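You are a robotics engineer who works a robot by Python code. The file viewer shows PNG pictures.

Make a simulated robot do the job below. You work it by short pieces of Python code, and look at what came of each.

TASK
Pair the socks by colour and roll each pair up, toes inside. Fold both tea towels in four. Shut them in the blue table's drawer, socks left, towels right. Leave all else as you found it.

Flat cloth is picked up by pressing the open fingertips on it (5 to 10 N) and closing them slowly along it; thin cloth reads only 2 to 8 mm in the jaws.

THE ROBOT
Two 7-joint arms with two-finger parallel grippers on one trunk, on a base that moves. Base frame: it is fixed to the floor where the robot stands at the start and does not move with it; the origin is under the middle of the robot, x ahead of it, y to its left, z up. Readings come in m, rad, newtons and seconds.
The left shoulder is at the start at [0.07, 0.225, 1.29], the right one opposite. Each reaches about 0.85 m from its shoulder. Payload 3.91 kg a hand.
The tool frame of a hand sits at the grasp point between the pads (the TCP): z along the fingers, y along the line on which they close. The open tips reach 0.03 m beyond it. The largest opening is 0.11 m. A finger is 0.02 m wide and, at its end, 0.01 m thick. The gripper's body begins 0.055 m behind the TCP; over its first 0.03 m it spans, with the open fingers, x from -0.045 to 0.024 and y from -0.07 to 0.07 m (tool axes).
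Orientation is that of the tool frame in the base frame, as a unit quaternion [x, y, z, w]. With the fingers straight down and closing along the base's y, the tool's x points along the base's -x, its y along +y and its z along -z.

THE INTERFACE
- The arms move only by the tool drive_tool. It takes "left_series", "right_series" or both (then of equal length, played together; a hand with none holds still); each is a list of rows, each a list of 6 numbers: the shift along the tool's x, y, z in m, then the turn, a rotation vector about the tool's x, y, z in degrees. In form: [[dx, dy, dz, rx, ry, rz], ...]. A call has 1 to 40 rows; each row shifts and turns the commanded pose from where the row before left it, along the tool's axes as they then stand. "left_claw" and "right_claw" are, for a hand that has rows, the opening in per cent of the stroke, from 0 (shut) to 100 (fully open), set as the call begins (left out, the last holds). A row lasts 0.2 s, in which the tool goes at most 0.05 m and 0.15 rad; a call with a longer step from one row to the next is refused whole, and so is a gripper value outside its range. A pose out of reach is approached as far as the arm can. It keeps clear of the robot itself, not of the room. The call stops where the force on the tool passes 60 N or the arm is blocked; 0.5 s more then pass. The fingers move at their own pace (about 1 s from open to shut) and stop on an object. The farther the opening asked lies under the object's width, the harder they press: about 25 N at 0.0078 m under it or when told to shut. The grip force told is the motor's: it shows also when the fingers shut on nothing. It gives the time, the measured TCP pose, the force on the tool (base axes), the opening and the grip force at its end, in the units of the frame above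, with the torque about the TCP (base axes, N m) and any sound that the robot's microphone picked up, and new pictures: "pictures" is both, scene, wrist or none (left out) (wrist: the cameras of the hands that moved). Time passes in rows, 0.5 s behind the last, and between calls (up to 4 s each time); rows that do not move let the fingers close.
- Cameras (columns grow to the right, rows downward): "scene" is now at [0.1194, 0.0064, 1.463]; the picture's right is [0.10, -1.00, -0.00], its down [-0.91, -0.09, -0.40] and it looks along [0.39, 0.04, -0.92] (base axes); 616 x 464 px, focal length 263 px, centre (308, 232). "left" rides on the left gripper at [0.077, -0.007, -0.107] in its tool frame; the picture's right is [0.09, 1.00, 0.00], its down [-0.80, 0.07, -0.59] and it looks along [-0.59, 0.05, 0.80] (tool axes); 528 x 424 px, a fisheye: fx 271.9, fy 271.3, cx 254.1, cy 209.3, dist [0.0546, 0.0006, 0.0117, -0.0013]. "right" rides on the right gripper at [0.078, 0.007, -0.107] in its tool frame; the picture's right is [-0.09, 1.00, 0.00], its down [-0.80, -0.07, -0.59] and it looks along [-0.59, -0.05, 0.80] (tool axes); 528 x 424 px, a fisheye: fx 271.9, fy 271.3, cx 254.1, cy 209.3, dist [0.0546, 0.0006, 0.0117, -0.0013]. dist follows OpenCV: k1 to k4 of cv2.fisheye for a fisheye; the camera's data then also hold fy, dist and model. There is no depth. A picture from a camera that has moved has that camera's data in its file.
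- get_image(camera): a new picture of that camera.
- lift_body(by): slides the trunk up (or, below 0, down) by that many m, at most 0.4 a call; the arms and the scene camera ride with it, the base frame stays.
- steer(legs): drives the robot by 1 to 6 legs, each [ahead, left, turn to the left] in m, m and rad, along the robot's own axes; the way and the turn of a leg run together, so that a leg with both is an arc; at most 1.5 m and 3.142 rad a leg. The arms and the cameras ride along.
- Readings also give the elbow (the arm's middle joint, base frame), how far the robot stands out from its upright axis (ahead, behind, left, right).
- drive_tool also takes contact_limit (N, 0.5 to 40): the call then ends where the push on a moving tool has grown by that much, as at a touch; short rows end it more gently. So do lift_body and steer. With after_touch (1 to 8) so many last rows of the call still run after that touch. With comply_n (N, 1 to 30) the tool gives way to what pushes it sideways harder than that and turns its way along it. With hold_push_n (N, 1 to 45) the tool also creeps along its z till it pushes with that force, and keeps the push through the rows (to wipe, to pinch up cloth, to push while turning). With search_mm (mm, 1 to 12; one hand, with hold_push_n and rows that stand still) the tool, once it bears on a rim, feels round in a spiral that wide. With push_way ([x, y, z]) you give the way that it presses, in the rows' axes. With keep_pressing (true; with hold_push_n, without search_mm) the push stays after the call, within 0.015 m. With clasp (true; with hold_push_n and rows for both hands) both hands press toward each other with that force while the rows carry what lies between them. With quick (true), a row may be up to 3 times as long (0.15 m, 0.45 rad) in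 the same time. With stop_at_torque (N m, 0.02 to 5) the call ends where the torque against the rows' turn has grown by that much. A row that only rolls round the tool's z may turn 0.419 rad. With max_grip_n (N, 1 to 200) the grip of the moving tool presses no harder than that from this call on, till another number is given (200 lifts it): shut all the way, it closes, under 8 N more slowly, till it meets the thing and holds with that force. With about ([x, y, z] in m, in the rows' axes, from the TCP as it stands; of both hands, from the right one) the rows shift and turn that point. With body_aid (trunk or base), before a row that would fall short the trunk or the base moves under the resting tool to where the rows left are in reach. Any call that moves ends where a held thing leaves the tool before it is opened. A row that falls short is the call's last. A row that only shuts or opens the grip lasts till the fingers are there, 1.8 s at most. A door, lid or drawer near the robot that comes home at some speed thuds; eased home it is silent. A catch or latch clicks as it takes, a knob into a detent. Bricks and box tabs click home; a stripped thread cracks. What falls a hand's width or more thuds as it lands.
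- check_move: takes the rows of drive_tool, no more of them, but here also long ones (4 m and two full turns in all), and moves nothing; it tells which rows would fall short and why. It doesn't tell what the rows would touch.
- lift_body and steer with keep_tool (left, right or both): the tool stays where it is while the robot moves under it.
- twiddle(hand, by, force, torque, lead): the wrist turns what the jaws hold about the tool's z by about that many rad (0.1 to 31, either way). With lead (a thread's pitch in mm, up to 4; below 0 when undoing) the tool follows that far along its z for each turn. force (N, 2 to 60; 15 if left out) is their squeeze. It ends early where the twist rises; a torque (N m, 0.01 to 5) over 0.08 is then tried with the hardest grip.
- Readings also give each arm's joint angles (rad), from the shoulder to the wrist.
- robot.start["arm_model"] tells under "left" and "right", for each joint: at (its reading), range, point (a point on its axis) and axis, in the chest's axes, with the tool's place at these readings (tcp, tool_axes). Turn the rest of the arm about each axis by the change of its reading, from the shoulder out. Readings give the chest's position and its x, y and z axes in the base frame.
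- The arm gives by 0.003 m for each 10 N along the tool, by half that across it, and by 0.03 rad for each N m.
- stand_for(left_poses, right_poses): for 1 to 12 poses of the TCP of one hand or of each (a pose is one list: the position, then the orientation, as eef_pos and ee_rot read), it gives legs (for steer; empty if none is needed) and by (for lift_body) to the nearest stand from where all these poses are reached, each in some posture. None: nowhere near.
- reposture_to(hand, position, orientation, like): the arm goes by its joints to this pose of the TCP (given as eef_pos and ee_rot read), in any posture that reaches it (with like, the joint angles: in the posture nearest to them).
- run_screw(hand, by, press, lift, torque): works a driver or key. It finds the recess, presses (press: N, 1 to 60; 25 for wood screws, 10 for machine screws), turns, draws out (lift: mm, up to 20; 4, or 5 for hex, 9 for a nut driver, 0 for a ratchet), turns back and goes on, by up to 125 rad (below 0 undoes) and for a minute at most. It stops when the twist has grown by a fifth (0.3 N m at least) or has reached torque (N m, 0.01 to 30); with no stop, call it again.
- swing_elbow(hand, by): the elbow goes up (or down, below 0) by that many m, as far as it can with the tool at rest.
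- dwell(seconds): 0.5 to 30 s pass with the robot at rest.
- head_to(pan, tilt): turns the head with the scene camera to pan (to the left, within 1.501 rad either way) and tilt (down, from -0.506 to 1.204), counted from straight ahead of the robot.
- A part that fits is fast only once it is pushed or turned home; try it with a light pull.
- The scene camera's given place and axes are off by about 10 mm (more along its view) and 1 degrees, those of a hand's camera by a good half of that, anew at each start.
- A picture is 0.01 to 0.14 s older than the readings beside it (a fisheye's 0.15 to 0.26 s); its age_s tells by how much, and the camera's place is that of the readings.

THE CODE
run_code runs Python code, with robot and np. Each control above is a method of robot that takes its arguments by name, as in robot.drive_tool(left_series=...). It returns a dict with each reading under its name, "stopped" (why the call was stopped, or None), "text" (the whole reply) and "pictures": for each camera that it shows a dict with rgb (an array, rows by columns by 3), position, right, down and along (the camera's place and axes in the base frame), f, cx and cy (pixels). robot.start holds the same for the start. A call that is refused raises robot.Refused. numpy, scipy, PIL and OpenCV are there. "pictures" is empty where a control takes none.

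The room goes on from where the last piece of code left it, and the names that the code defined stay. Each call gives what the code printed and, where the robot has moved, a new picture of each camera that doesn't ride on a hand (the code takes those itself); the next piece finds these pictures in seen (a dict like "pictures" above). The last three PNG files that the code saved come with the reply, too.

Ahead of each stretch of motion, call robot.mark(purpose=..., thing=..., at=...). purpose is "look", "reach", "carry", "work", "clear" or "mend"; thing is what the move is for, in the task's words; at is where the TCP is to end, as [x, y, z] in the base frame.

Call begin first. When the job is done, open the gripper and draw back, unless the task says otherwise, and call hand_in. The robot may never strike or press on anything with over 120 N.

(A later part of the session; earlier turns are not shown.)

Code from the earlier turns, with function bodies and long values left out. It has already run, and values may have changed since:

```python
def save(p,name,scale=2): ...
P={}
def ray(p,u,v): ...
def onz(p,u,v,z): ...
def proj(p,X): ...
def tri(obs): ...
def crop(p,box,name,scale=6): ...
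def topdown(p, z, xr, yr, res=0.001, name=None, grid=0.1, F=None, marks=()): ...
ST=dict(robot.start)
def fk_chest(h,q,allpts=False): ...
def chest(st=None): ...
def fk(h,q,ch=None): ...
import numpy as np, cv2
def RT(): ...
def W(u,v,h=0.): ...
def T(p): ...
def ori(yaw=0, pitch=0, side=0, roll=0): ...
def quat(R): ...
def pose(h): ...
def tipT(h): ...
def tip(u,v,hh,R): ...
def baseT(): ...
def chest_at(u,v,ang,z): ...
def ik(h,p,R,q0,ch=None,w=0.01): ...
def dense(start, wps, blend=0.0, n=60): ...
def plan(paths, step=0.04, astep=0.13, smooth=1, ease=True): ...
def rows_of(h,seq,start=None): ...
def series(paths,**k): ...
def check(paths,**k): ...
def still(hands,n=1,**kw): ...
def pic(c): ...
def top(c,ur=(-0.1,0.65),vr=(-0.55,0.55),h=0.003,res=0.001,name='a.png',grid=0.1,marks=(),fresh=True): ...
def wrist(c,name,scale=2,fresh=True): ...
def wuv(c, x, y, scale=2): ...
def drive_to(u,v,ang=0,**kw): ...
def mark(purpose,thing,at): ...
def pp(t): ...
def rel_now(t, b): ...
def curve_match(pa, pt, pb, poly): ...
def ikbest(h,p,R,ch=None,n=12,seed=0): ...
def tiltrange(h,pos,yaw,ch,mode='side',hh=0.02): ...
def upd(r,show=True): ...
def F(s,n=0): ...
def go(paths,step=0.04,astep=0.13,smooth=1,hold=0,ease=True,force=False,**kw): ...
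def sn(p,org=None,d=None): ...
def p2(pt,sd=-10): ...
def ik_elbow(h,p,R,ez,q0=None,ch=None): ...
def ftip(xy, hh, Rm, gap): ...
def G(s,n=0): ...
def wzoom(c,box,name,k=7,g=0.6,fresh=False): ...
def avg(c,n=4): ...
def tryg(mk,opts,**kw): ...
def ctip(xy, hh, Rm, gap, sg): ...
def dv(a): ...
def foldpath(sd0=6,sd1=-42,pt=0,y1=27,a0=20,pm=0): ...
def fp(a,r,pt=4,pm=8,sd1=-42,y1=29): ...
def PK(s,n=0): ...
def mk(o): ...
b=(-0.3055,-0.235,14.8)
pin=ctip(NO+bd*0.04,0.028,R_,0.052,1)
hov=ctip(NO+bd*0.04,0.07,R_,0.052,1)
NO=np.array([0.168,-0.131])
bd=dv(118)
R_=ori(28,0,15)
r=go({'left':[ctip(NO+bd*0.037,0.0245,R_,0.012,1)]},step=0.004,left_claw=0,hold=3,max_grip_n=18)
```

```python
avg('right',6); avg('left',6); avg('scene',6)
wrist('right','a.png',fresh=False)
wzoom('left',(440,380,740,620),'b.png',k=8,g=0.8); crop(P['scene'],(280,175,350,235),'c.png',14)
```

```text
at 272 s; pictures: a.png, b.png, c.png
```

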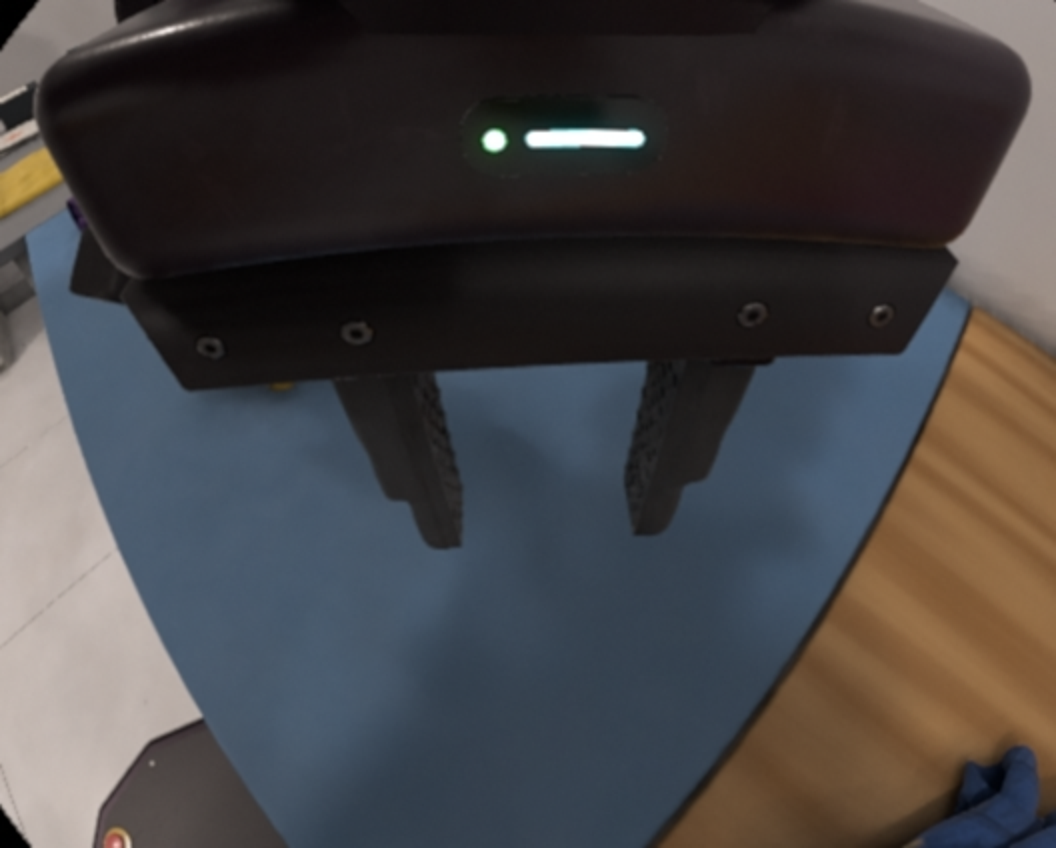

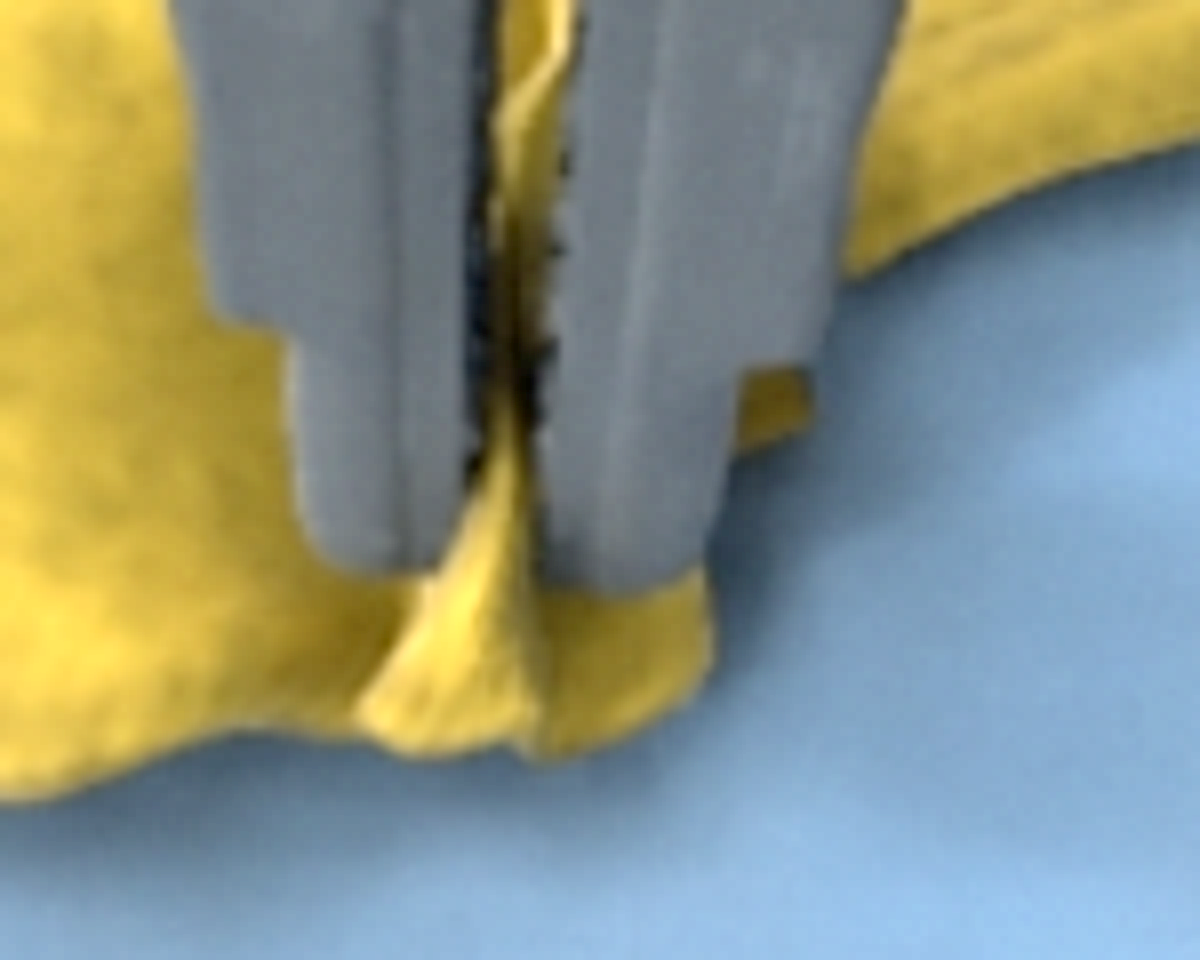

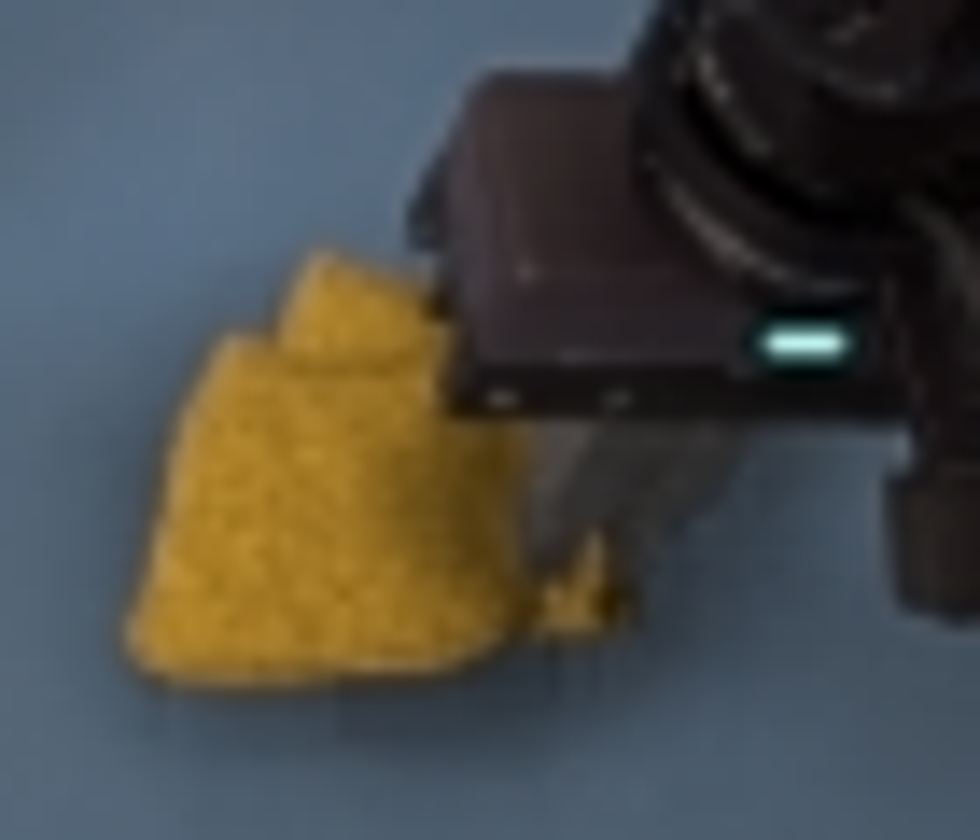

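```python
print(T(onz(P['left'],*wuv('left',440+790/4,380+400/4),0.75+0.014)))
mark('mend','yellow socks (core): grip anew',ctip(NO+bd*0.037,0.02,ori(28,0,9),0.01,1)[0])
r=go({'left':[ctip(NO+bd*0.037,0.0255,ori(28,0,13),0.047,1)]},step=0.006,left_claw=43,hold=1)
wzoom('left',(240,280,840,740),'a.png',k=4,g=0.7,fresh=True)
```

```text
[ 0.173  -0.1222  0.014 ]
t=272.9 stop=None | l tip [0.161, -0.118, 0.02] F[-1.7, 0.9, -1.1] gap 0.0468 g0 | r tip [0.16, -0.335, 0.119] F[-0.1, 2.3, 0.5] gap 0.0465 g0
at 273 s; pictures: scene, a.png
```

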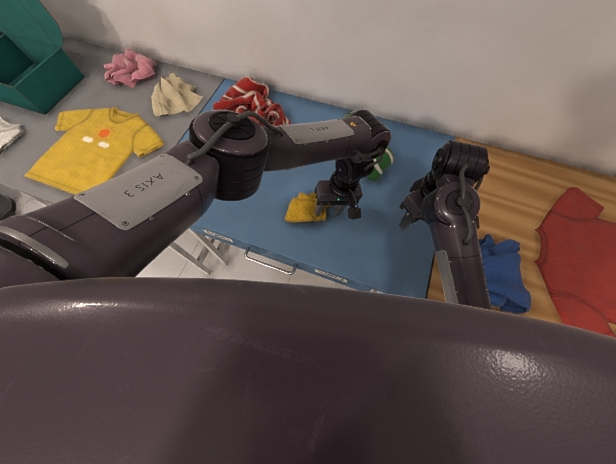

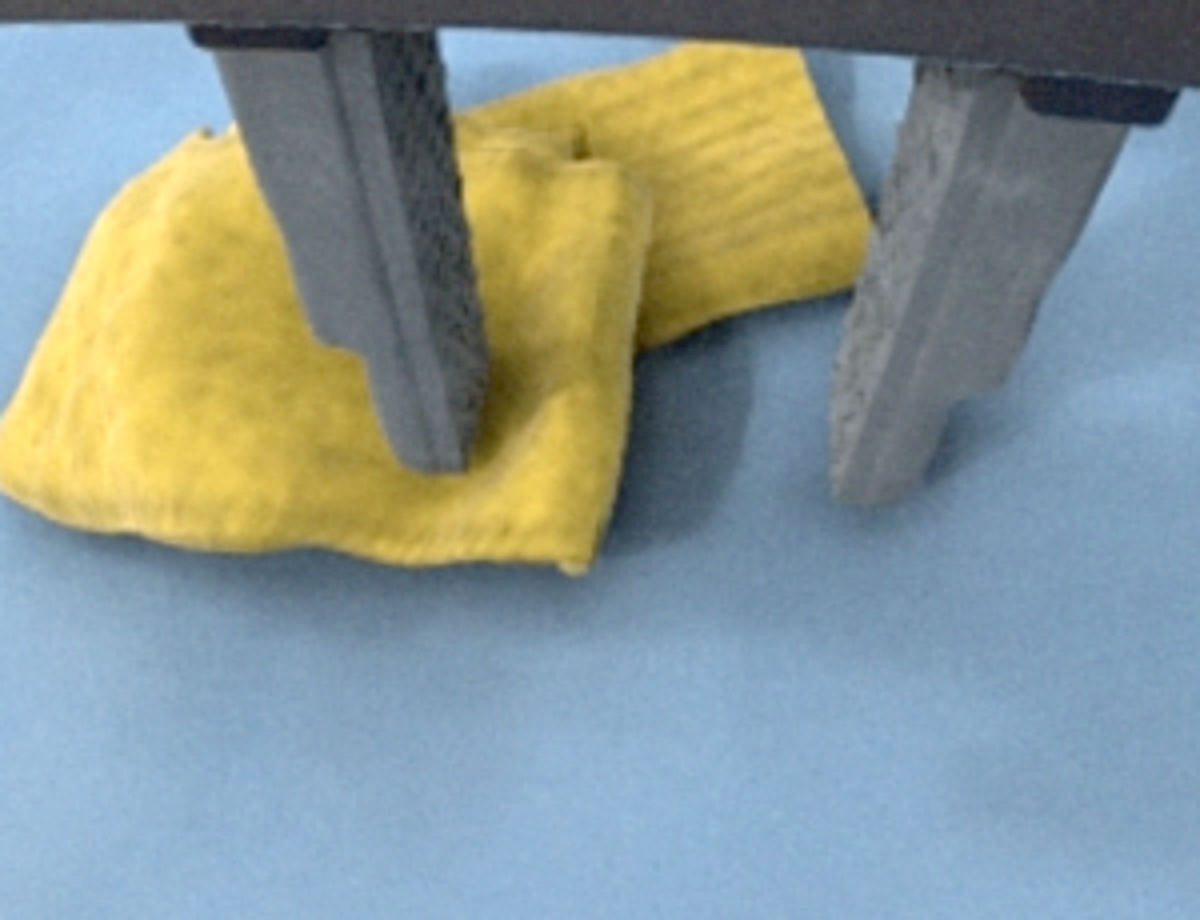

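```python
r=go({'left':[ctip(NO+bd*0.039,0.043,ori(26,0,12),0.047,1),ctip(NO+bd*0.05,0.05,ori(24,0,11),0.047,1)]},step=0.012,hold=0)
avg('left',4); avg('scene',4)
wzoom('left',(240,280,840,740),'a.png',k=4,g=0.7)
top('left',(0.06,0.28),(-0.19,0.03),0.028,0.00025,name='b.png',grid=0.02,fresh=False); print(T(P['left']['position']))
crop(P['scene'],(275,175,350,235),'c.png',14)
```

```text
t=275.3 stop=None | l tip [0.154, -0.108, 0.045] F[1.2, 1.5, -1.2] gap 0.0468 g0 | r tip [0.16, -0.334, 0.119] F[-0.7, 1.8, 0.2] gap 0.0465 g0
[ 0.097  -0.17    0.1784]
at 275 s; pictures: scene, a.png, b.png, c.png
```

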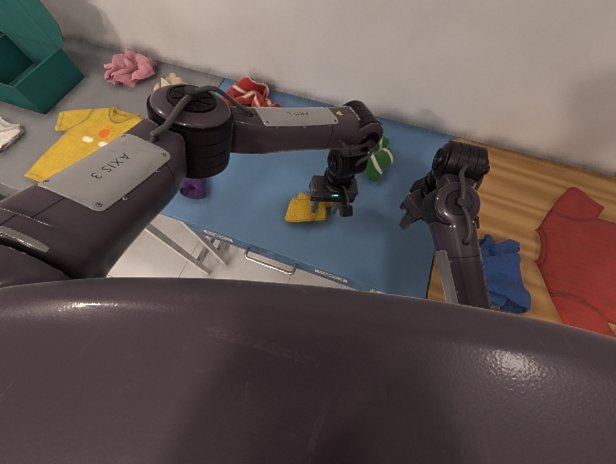

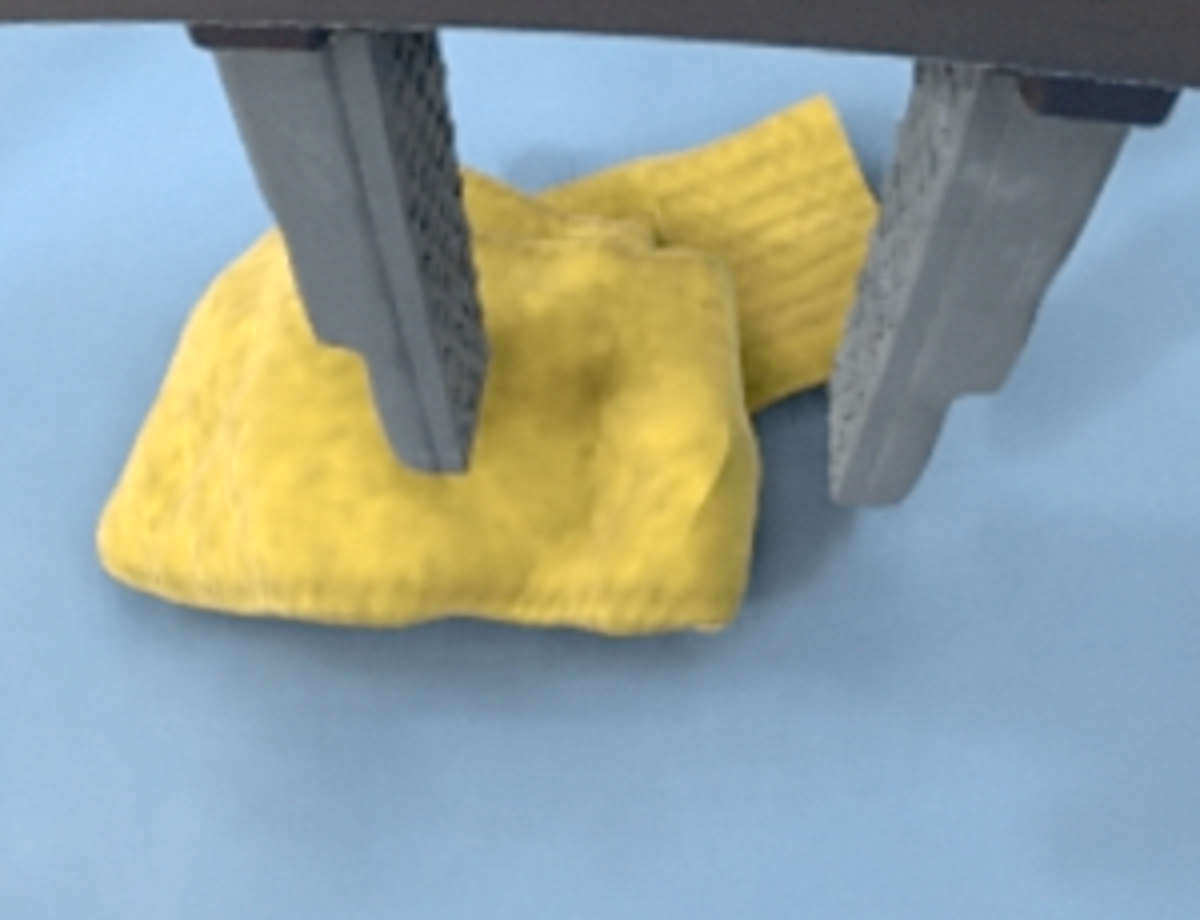

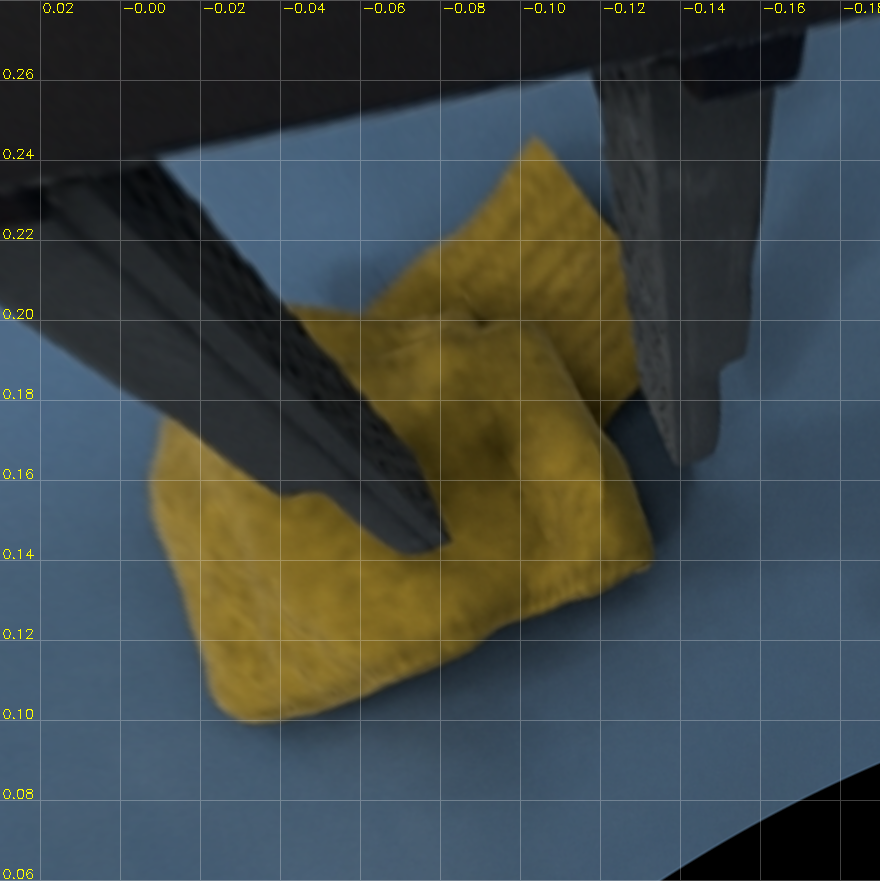

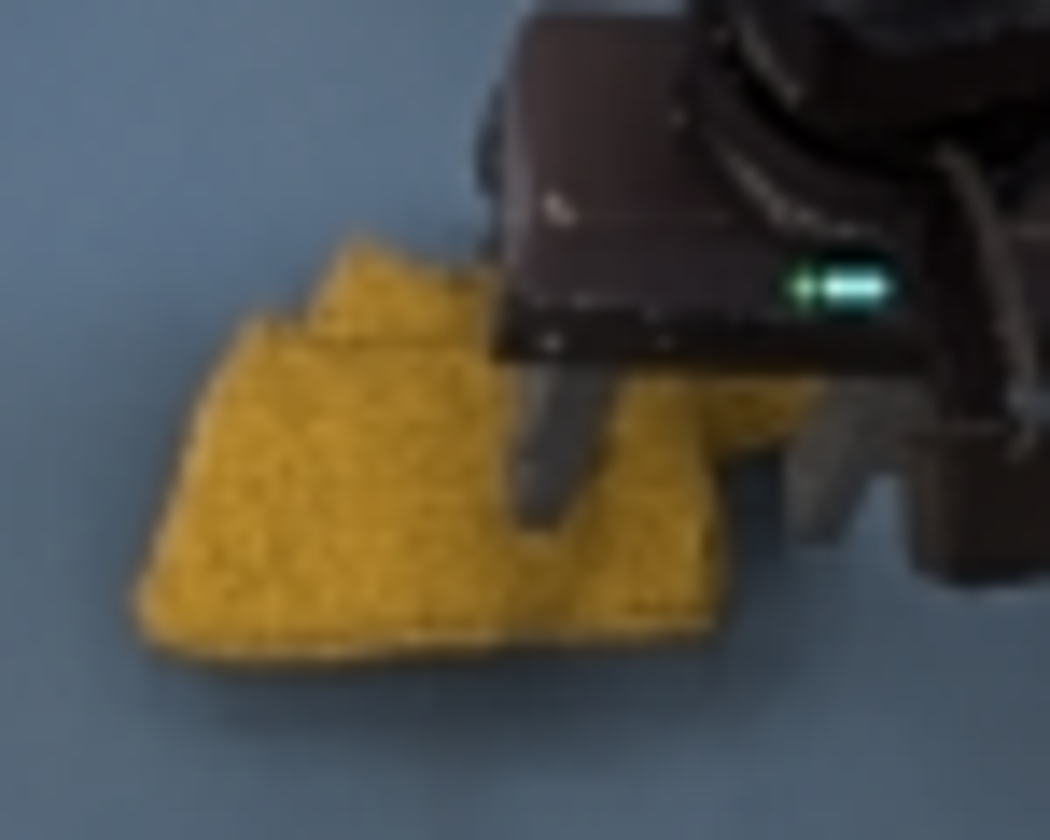

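```python
Q=NO+bd*0.048-dv(24)*0.003
r=go({'left':[ctip(Q,0.035,ori(25,0,10),0.047,1),ctip(Q,0.0195,ori(25,0,9),0.047,1)]},step=0.01,hold=2)
wzoom('left',(240,280,840,740),'a.png',k=4,g=0.7,fresh=True)
if ST['left_force'][2]<14:
    r=go({'left':[ctip(Q,0.019,ori(25,0,12),0.026,1)]},step=0.004,astep=0.03,left_claw=23,hold=1,max_grip_n=18)
    wzoom('left',(240,280,840,740),'b.png',k=4,g=0.7,fresh=True)
```

```text
t=276.6 stop=None | l tip [0.152, -0.111, 0.016] F[1.3, 1.9, 3.7] gap 0.0468 g0 | r tip [0.16, -0.334, 0.119] F[-0.7, 1.6, 0.8] gap 0.0465 g0
    {'left_mean force': [0.49, 2.26, 3.35], 'right_mean force': [-1.11, 1.31, 0.75]}
t=279.3 stop=None | l tip [0.148, -0.102, 0.017] F[-0.3, 1.7, 2.1] gap 0.0252 g0 | r tip [0.16, -0.334, 0.119] F[-0.5, 1.7, 0.7] gap 0.0465 g0
at 279 s; pictures: scene, a.png, b.png
```

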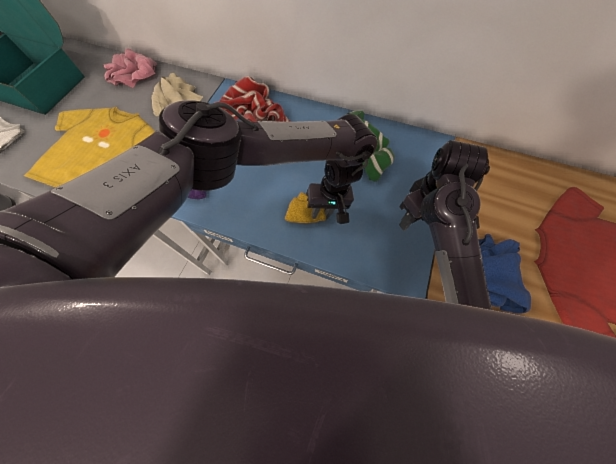

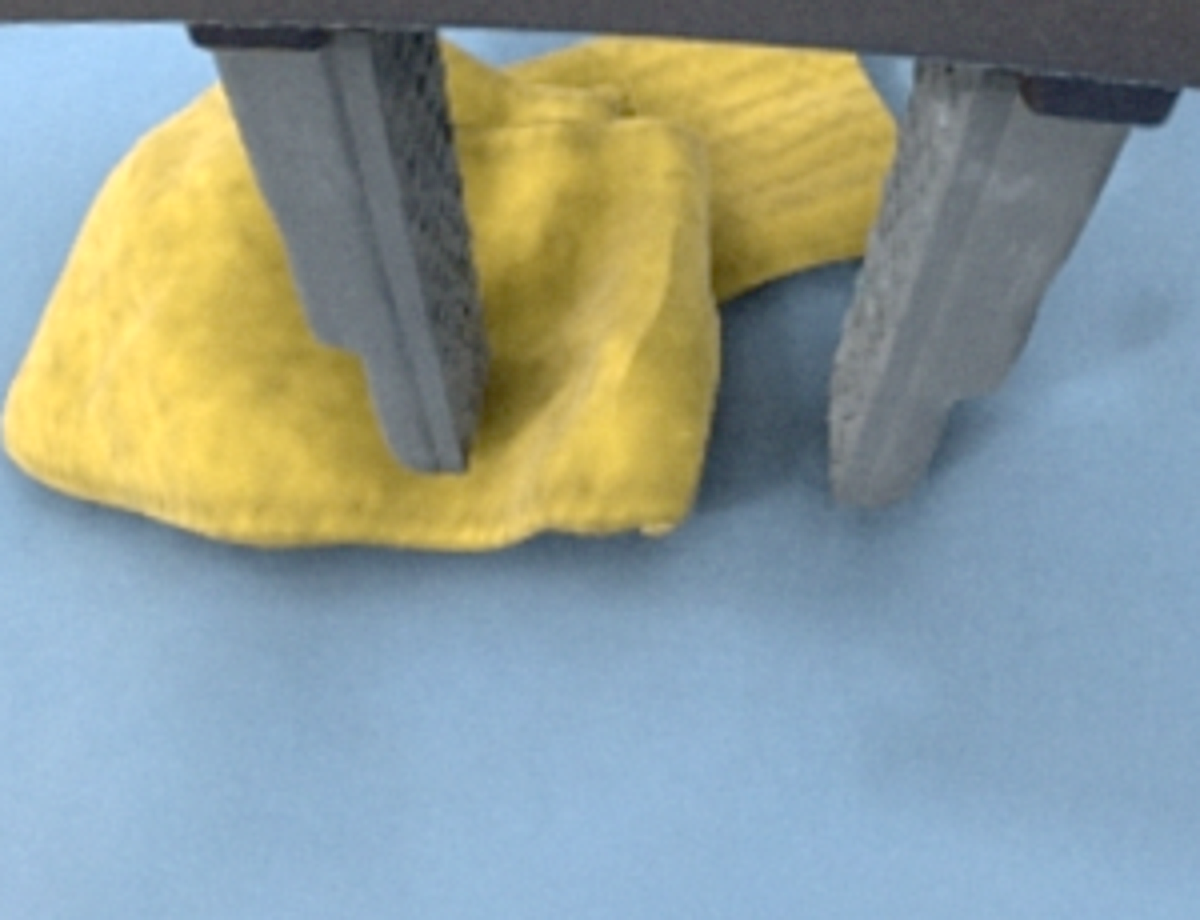

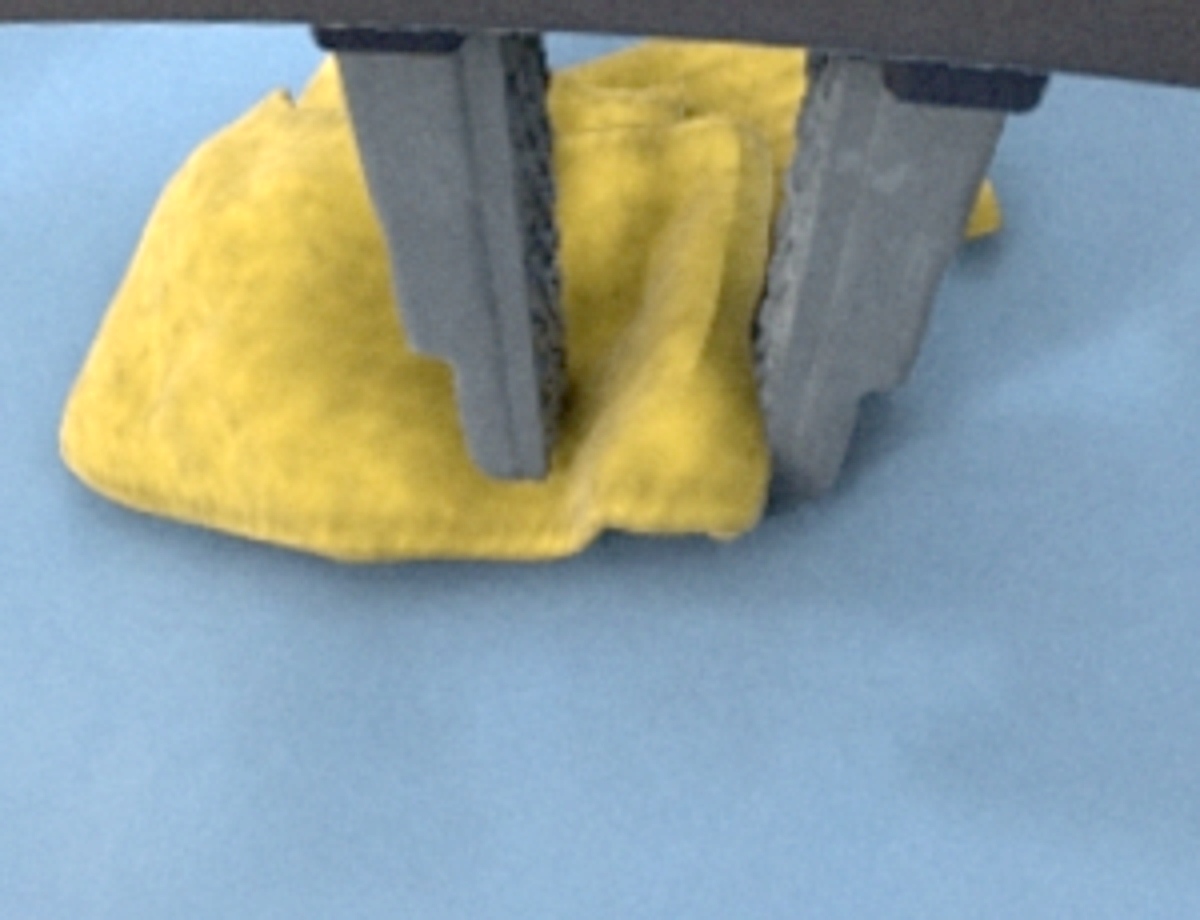

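```python
r=go({'left':[ctip(Q,0.0172,ori(25,0,13),0.009,1)]},step=0.003,astep=0.03,left_claw=0,hold=3,max_grip_n=18)
avg('left',3); wzoom('left',(240,280,840,740),'a.png',k=4,g=0.7); crop(pic('scene'),(275,175,350,235),'b.png',14)
```

```text
t=281.0 stop=None | l tip [0.145, -0.094, 0.017] F[-0.0, 0.4, 3.7] gap 0.0044 g15 | r tip [0.16, -0.334, 0.119] F[-0.4, 1.4, 0.7] gap 0.0465 g0
    {'left_mean force': [-0.26, 0.5, 3.41], 'right_mean force': [-0.9, 1.25, 0.66]}
at 283 s; pictures: scene, a.png, b.png
```

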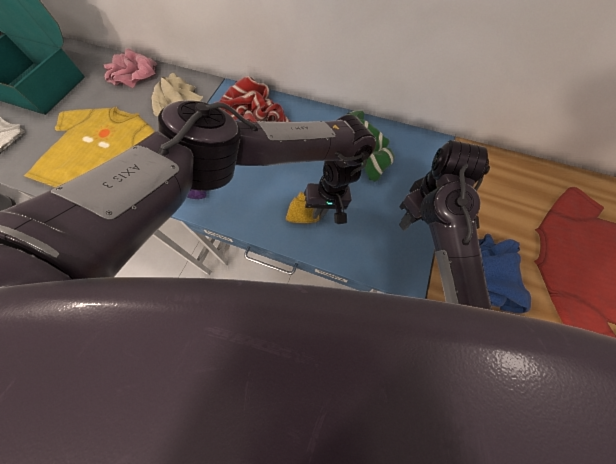

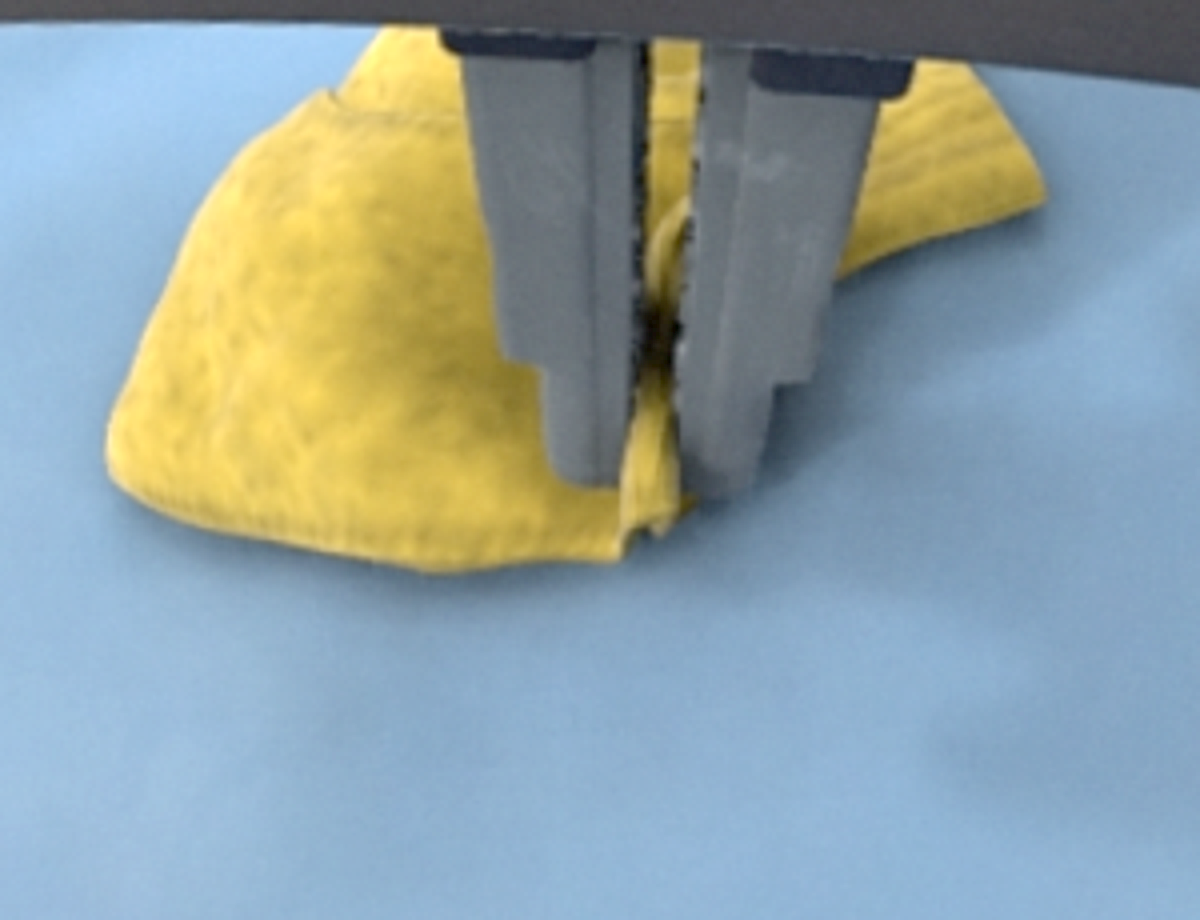

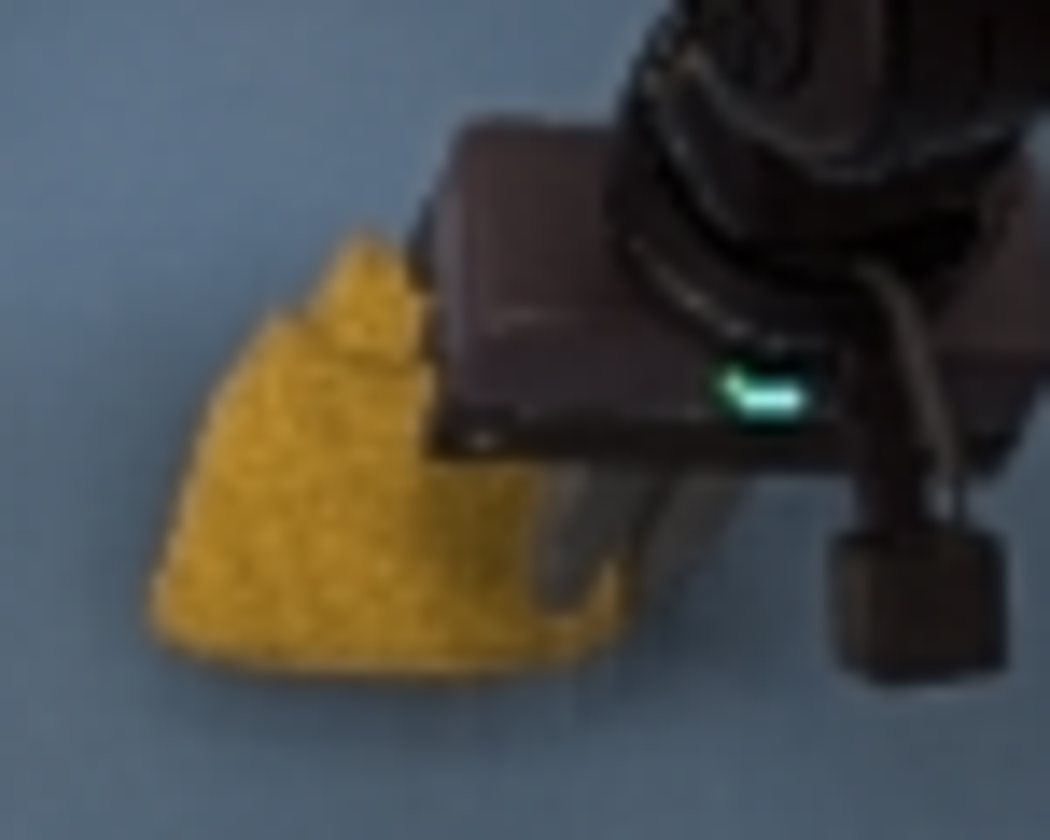

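```python
mark('work','yellow socks: hang the legs straight',W(0.135,-0.05,0.26))
r=go({'left':[tip(0.143,-0.088,0.045,ori(25,2,10)),tip(0.138,-0.072,0.085,ori(25,5,5))]},step=0.018)
avg('left',3); avg('scene',4); wzoom('left',(300,330,840,760),'a.png',k=4,g=0.7); crop(P['scene'],(265,165,350,235),'b.png',12)
```

```text
t=284.5 stop=None | l tip [0.138, -0.071, 0.084] F[-0.8, 2.8, -0.9] gap 0.0044 g15 | r tip [0.16, -0.334, 0.119] F[0.1, 0.9, 0.8] gap 0.0465 g0
at 285 s; pictures: scene, a.png, b.png
```

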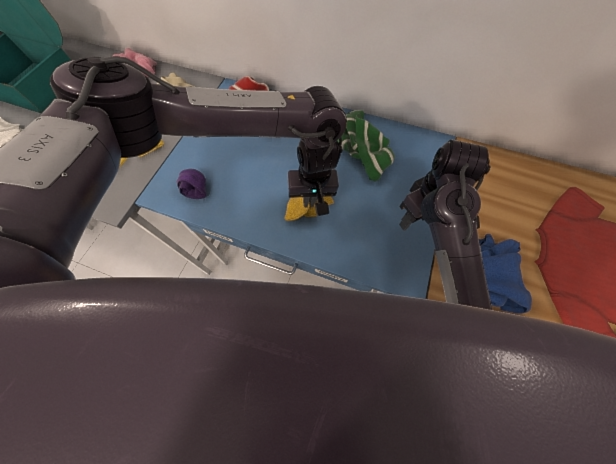

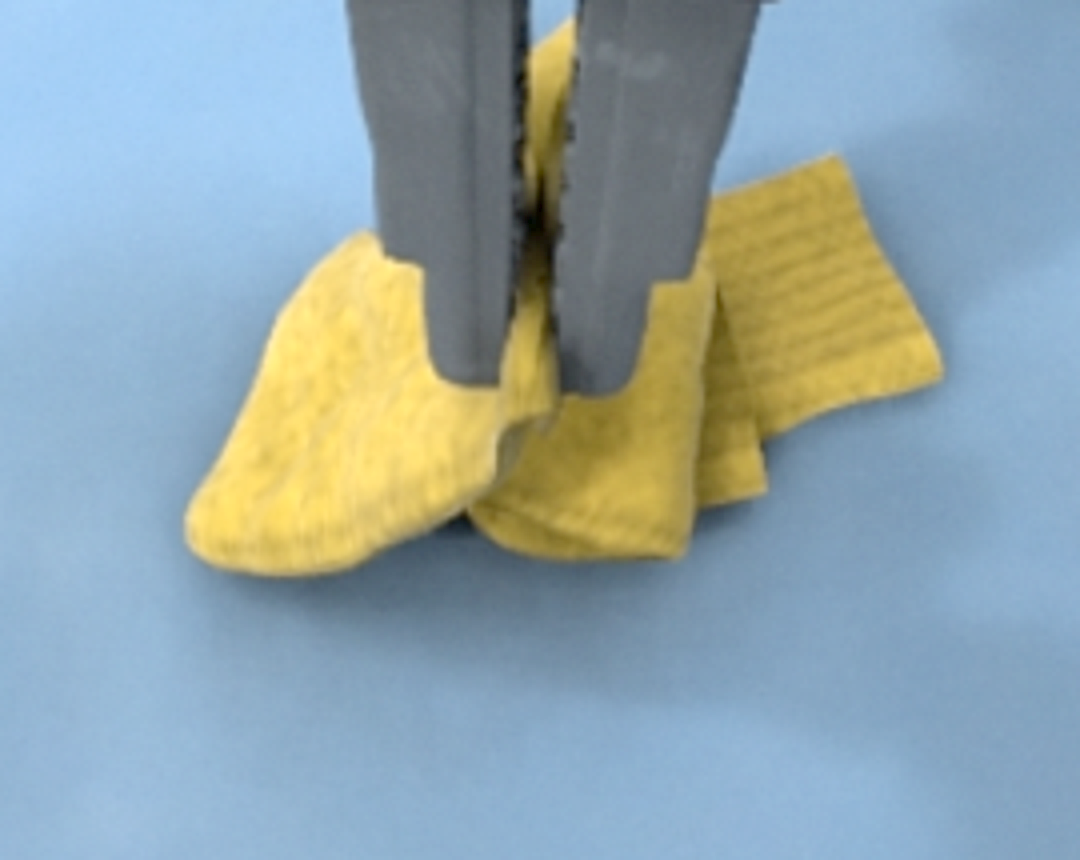

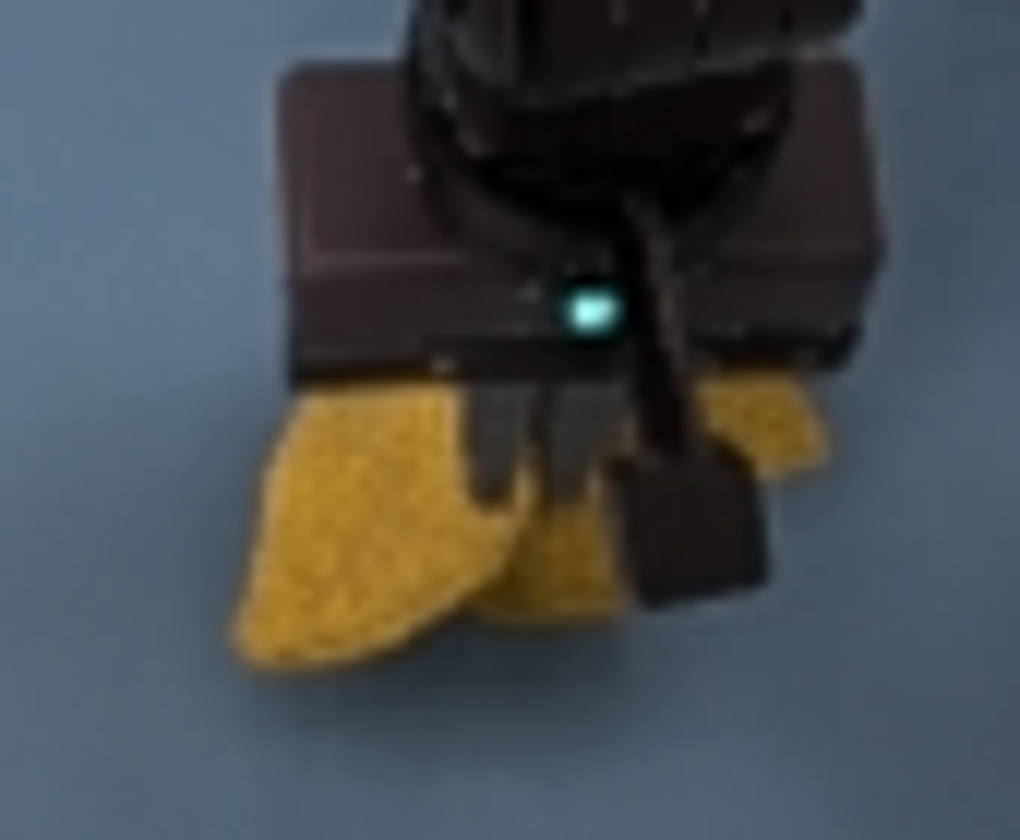

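```python
mark('mend','yellow socks: separate to restack',W(0.17,-0.10,0.32))
r=go({'left':[tip(0.145,-0.07,0.13,ori(25,6,2)),tip(0.165,-0.085,0.19,ori(25,8,0))]},step=0.02)
avg('left',3); avg('scene',4); wzoom('left',(300,330,840,800),'a.png',k=4,g=0.7); crop(P['scene'],(265,140,370,235),'b.png',10)
```

```text
t=287.3 stop=None | l tip [0.165, -0.085, 0.191] F[-0.6, 1.0, -2.2] gap 0.0044 g15 | r tip [0.16, -0.334, 0.119] F[-1.5, 1.2, 0.9] gap 0.0465 g0
at 287 s; pictures: scene, a.png, b.png
```

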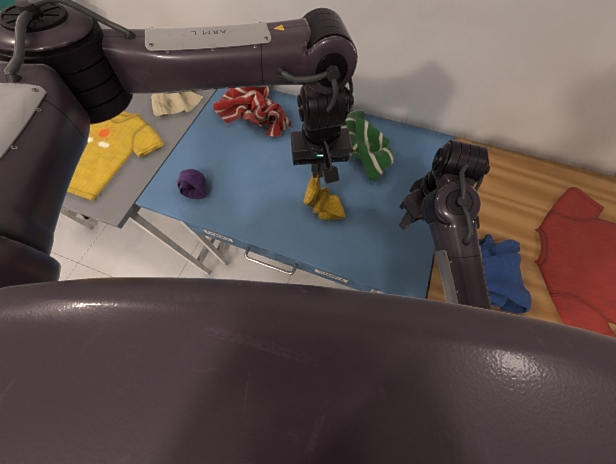

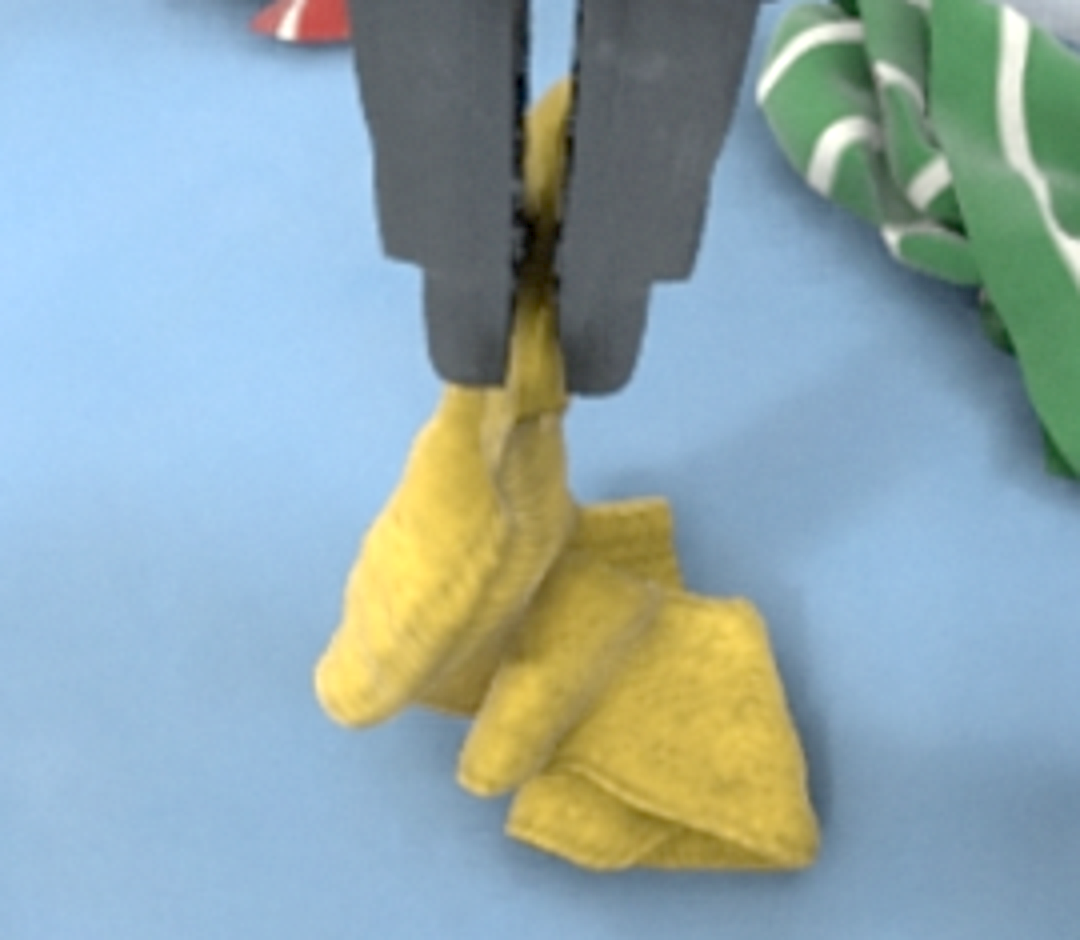

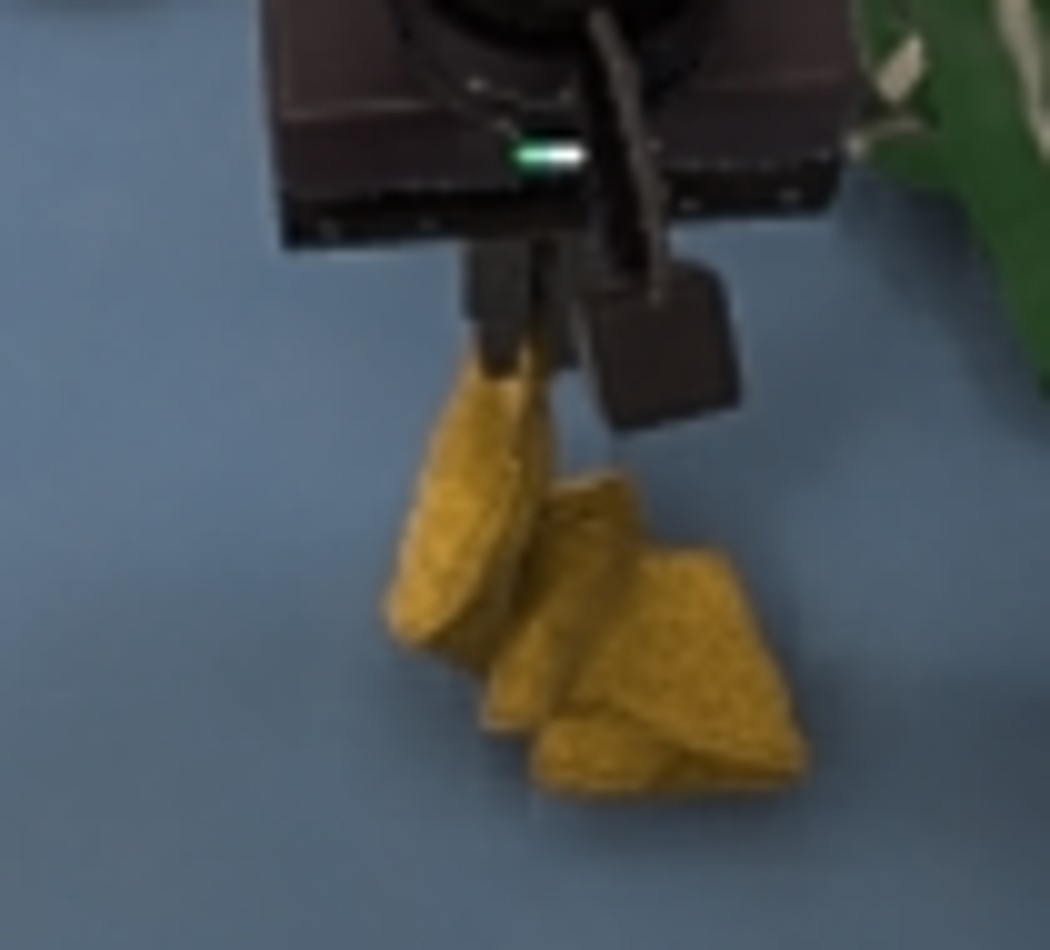

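```python
def mk(pt): return {'left':[tip(0.18,-0.05,0.25,ori(15,pt,0)),tip(0.19,0.04,0.285,ori(-10,pt,0)),tip(0.19,0.13,0.285,ori(-35,pt,0))]}
r,o=tryg(mk,[6,10,15,20],step=0.03)
robot.dwell(seconds=1.0)
avg('left',3); avg('scene',4); wrist('left','a.png',fresh=False); crop(P['scene'],(190,90,380,240),'b.png',6)
```

```text
option 6
t=289.9 stop=None | l tip [0.19, 0.131, 0.285] F[-0.5, 3.0, 1.3] gap 0.0042 g14 | r tip [0.16, -0.333, 0.12] F[-0.7, 1.2, 0.8] gap 0.0465 g0
at 291 s; pictures: scene, a.png, b.png
```

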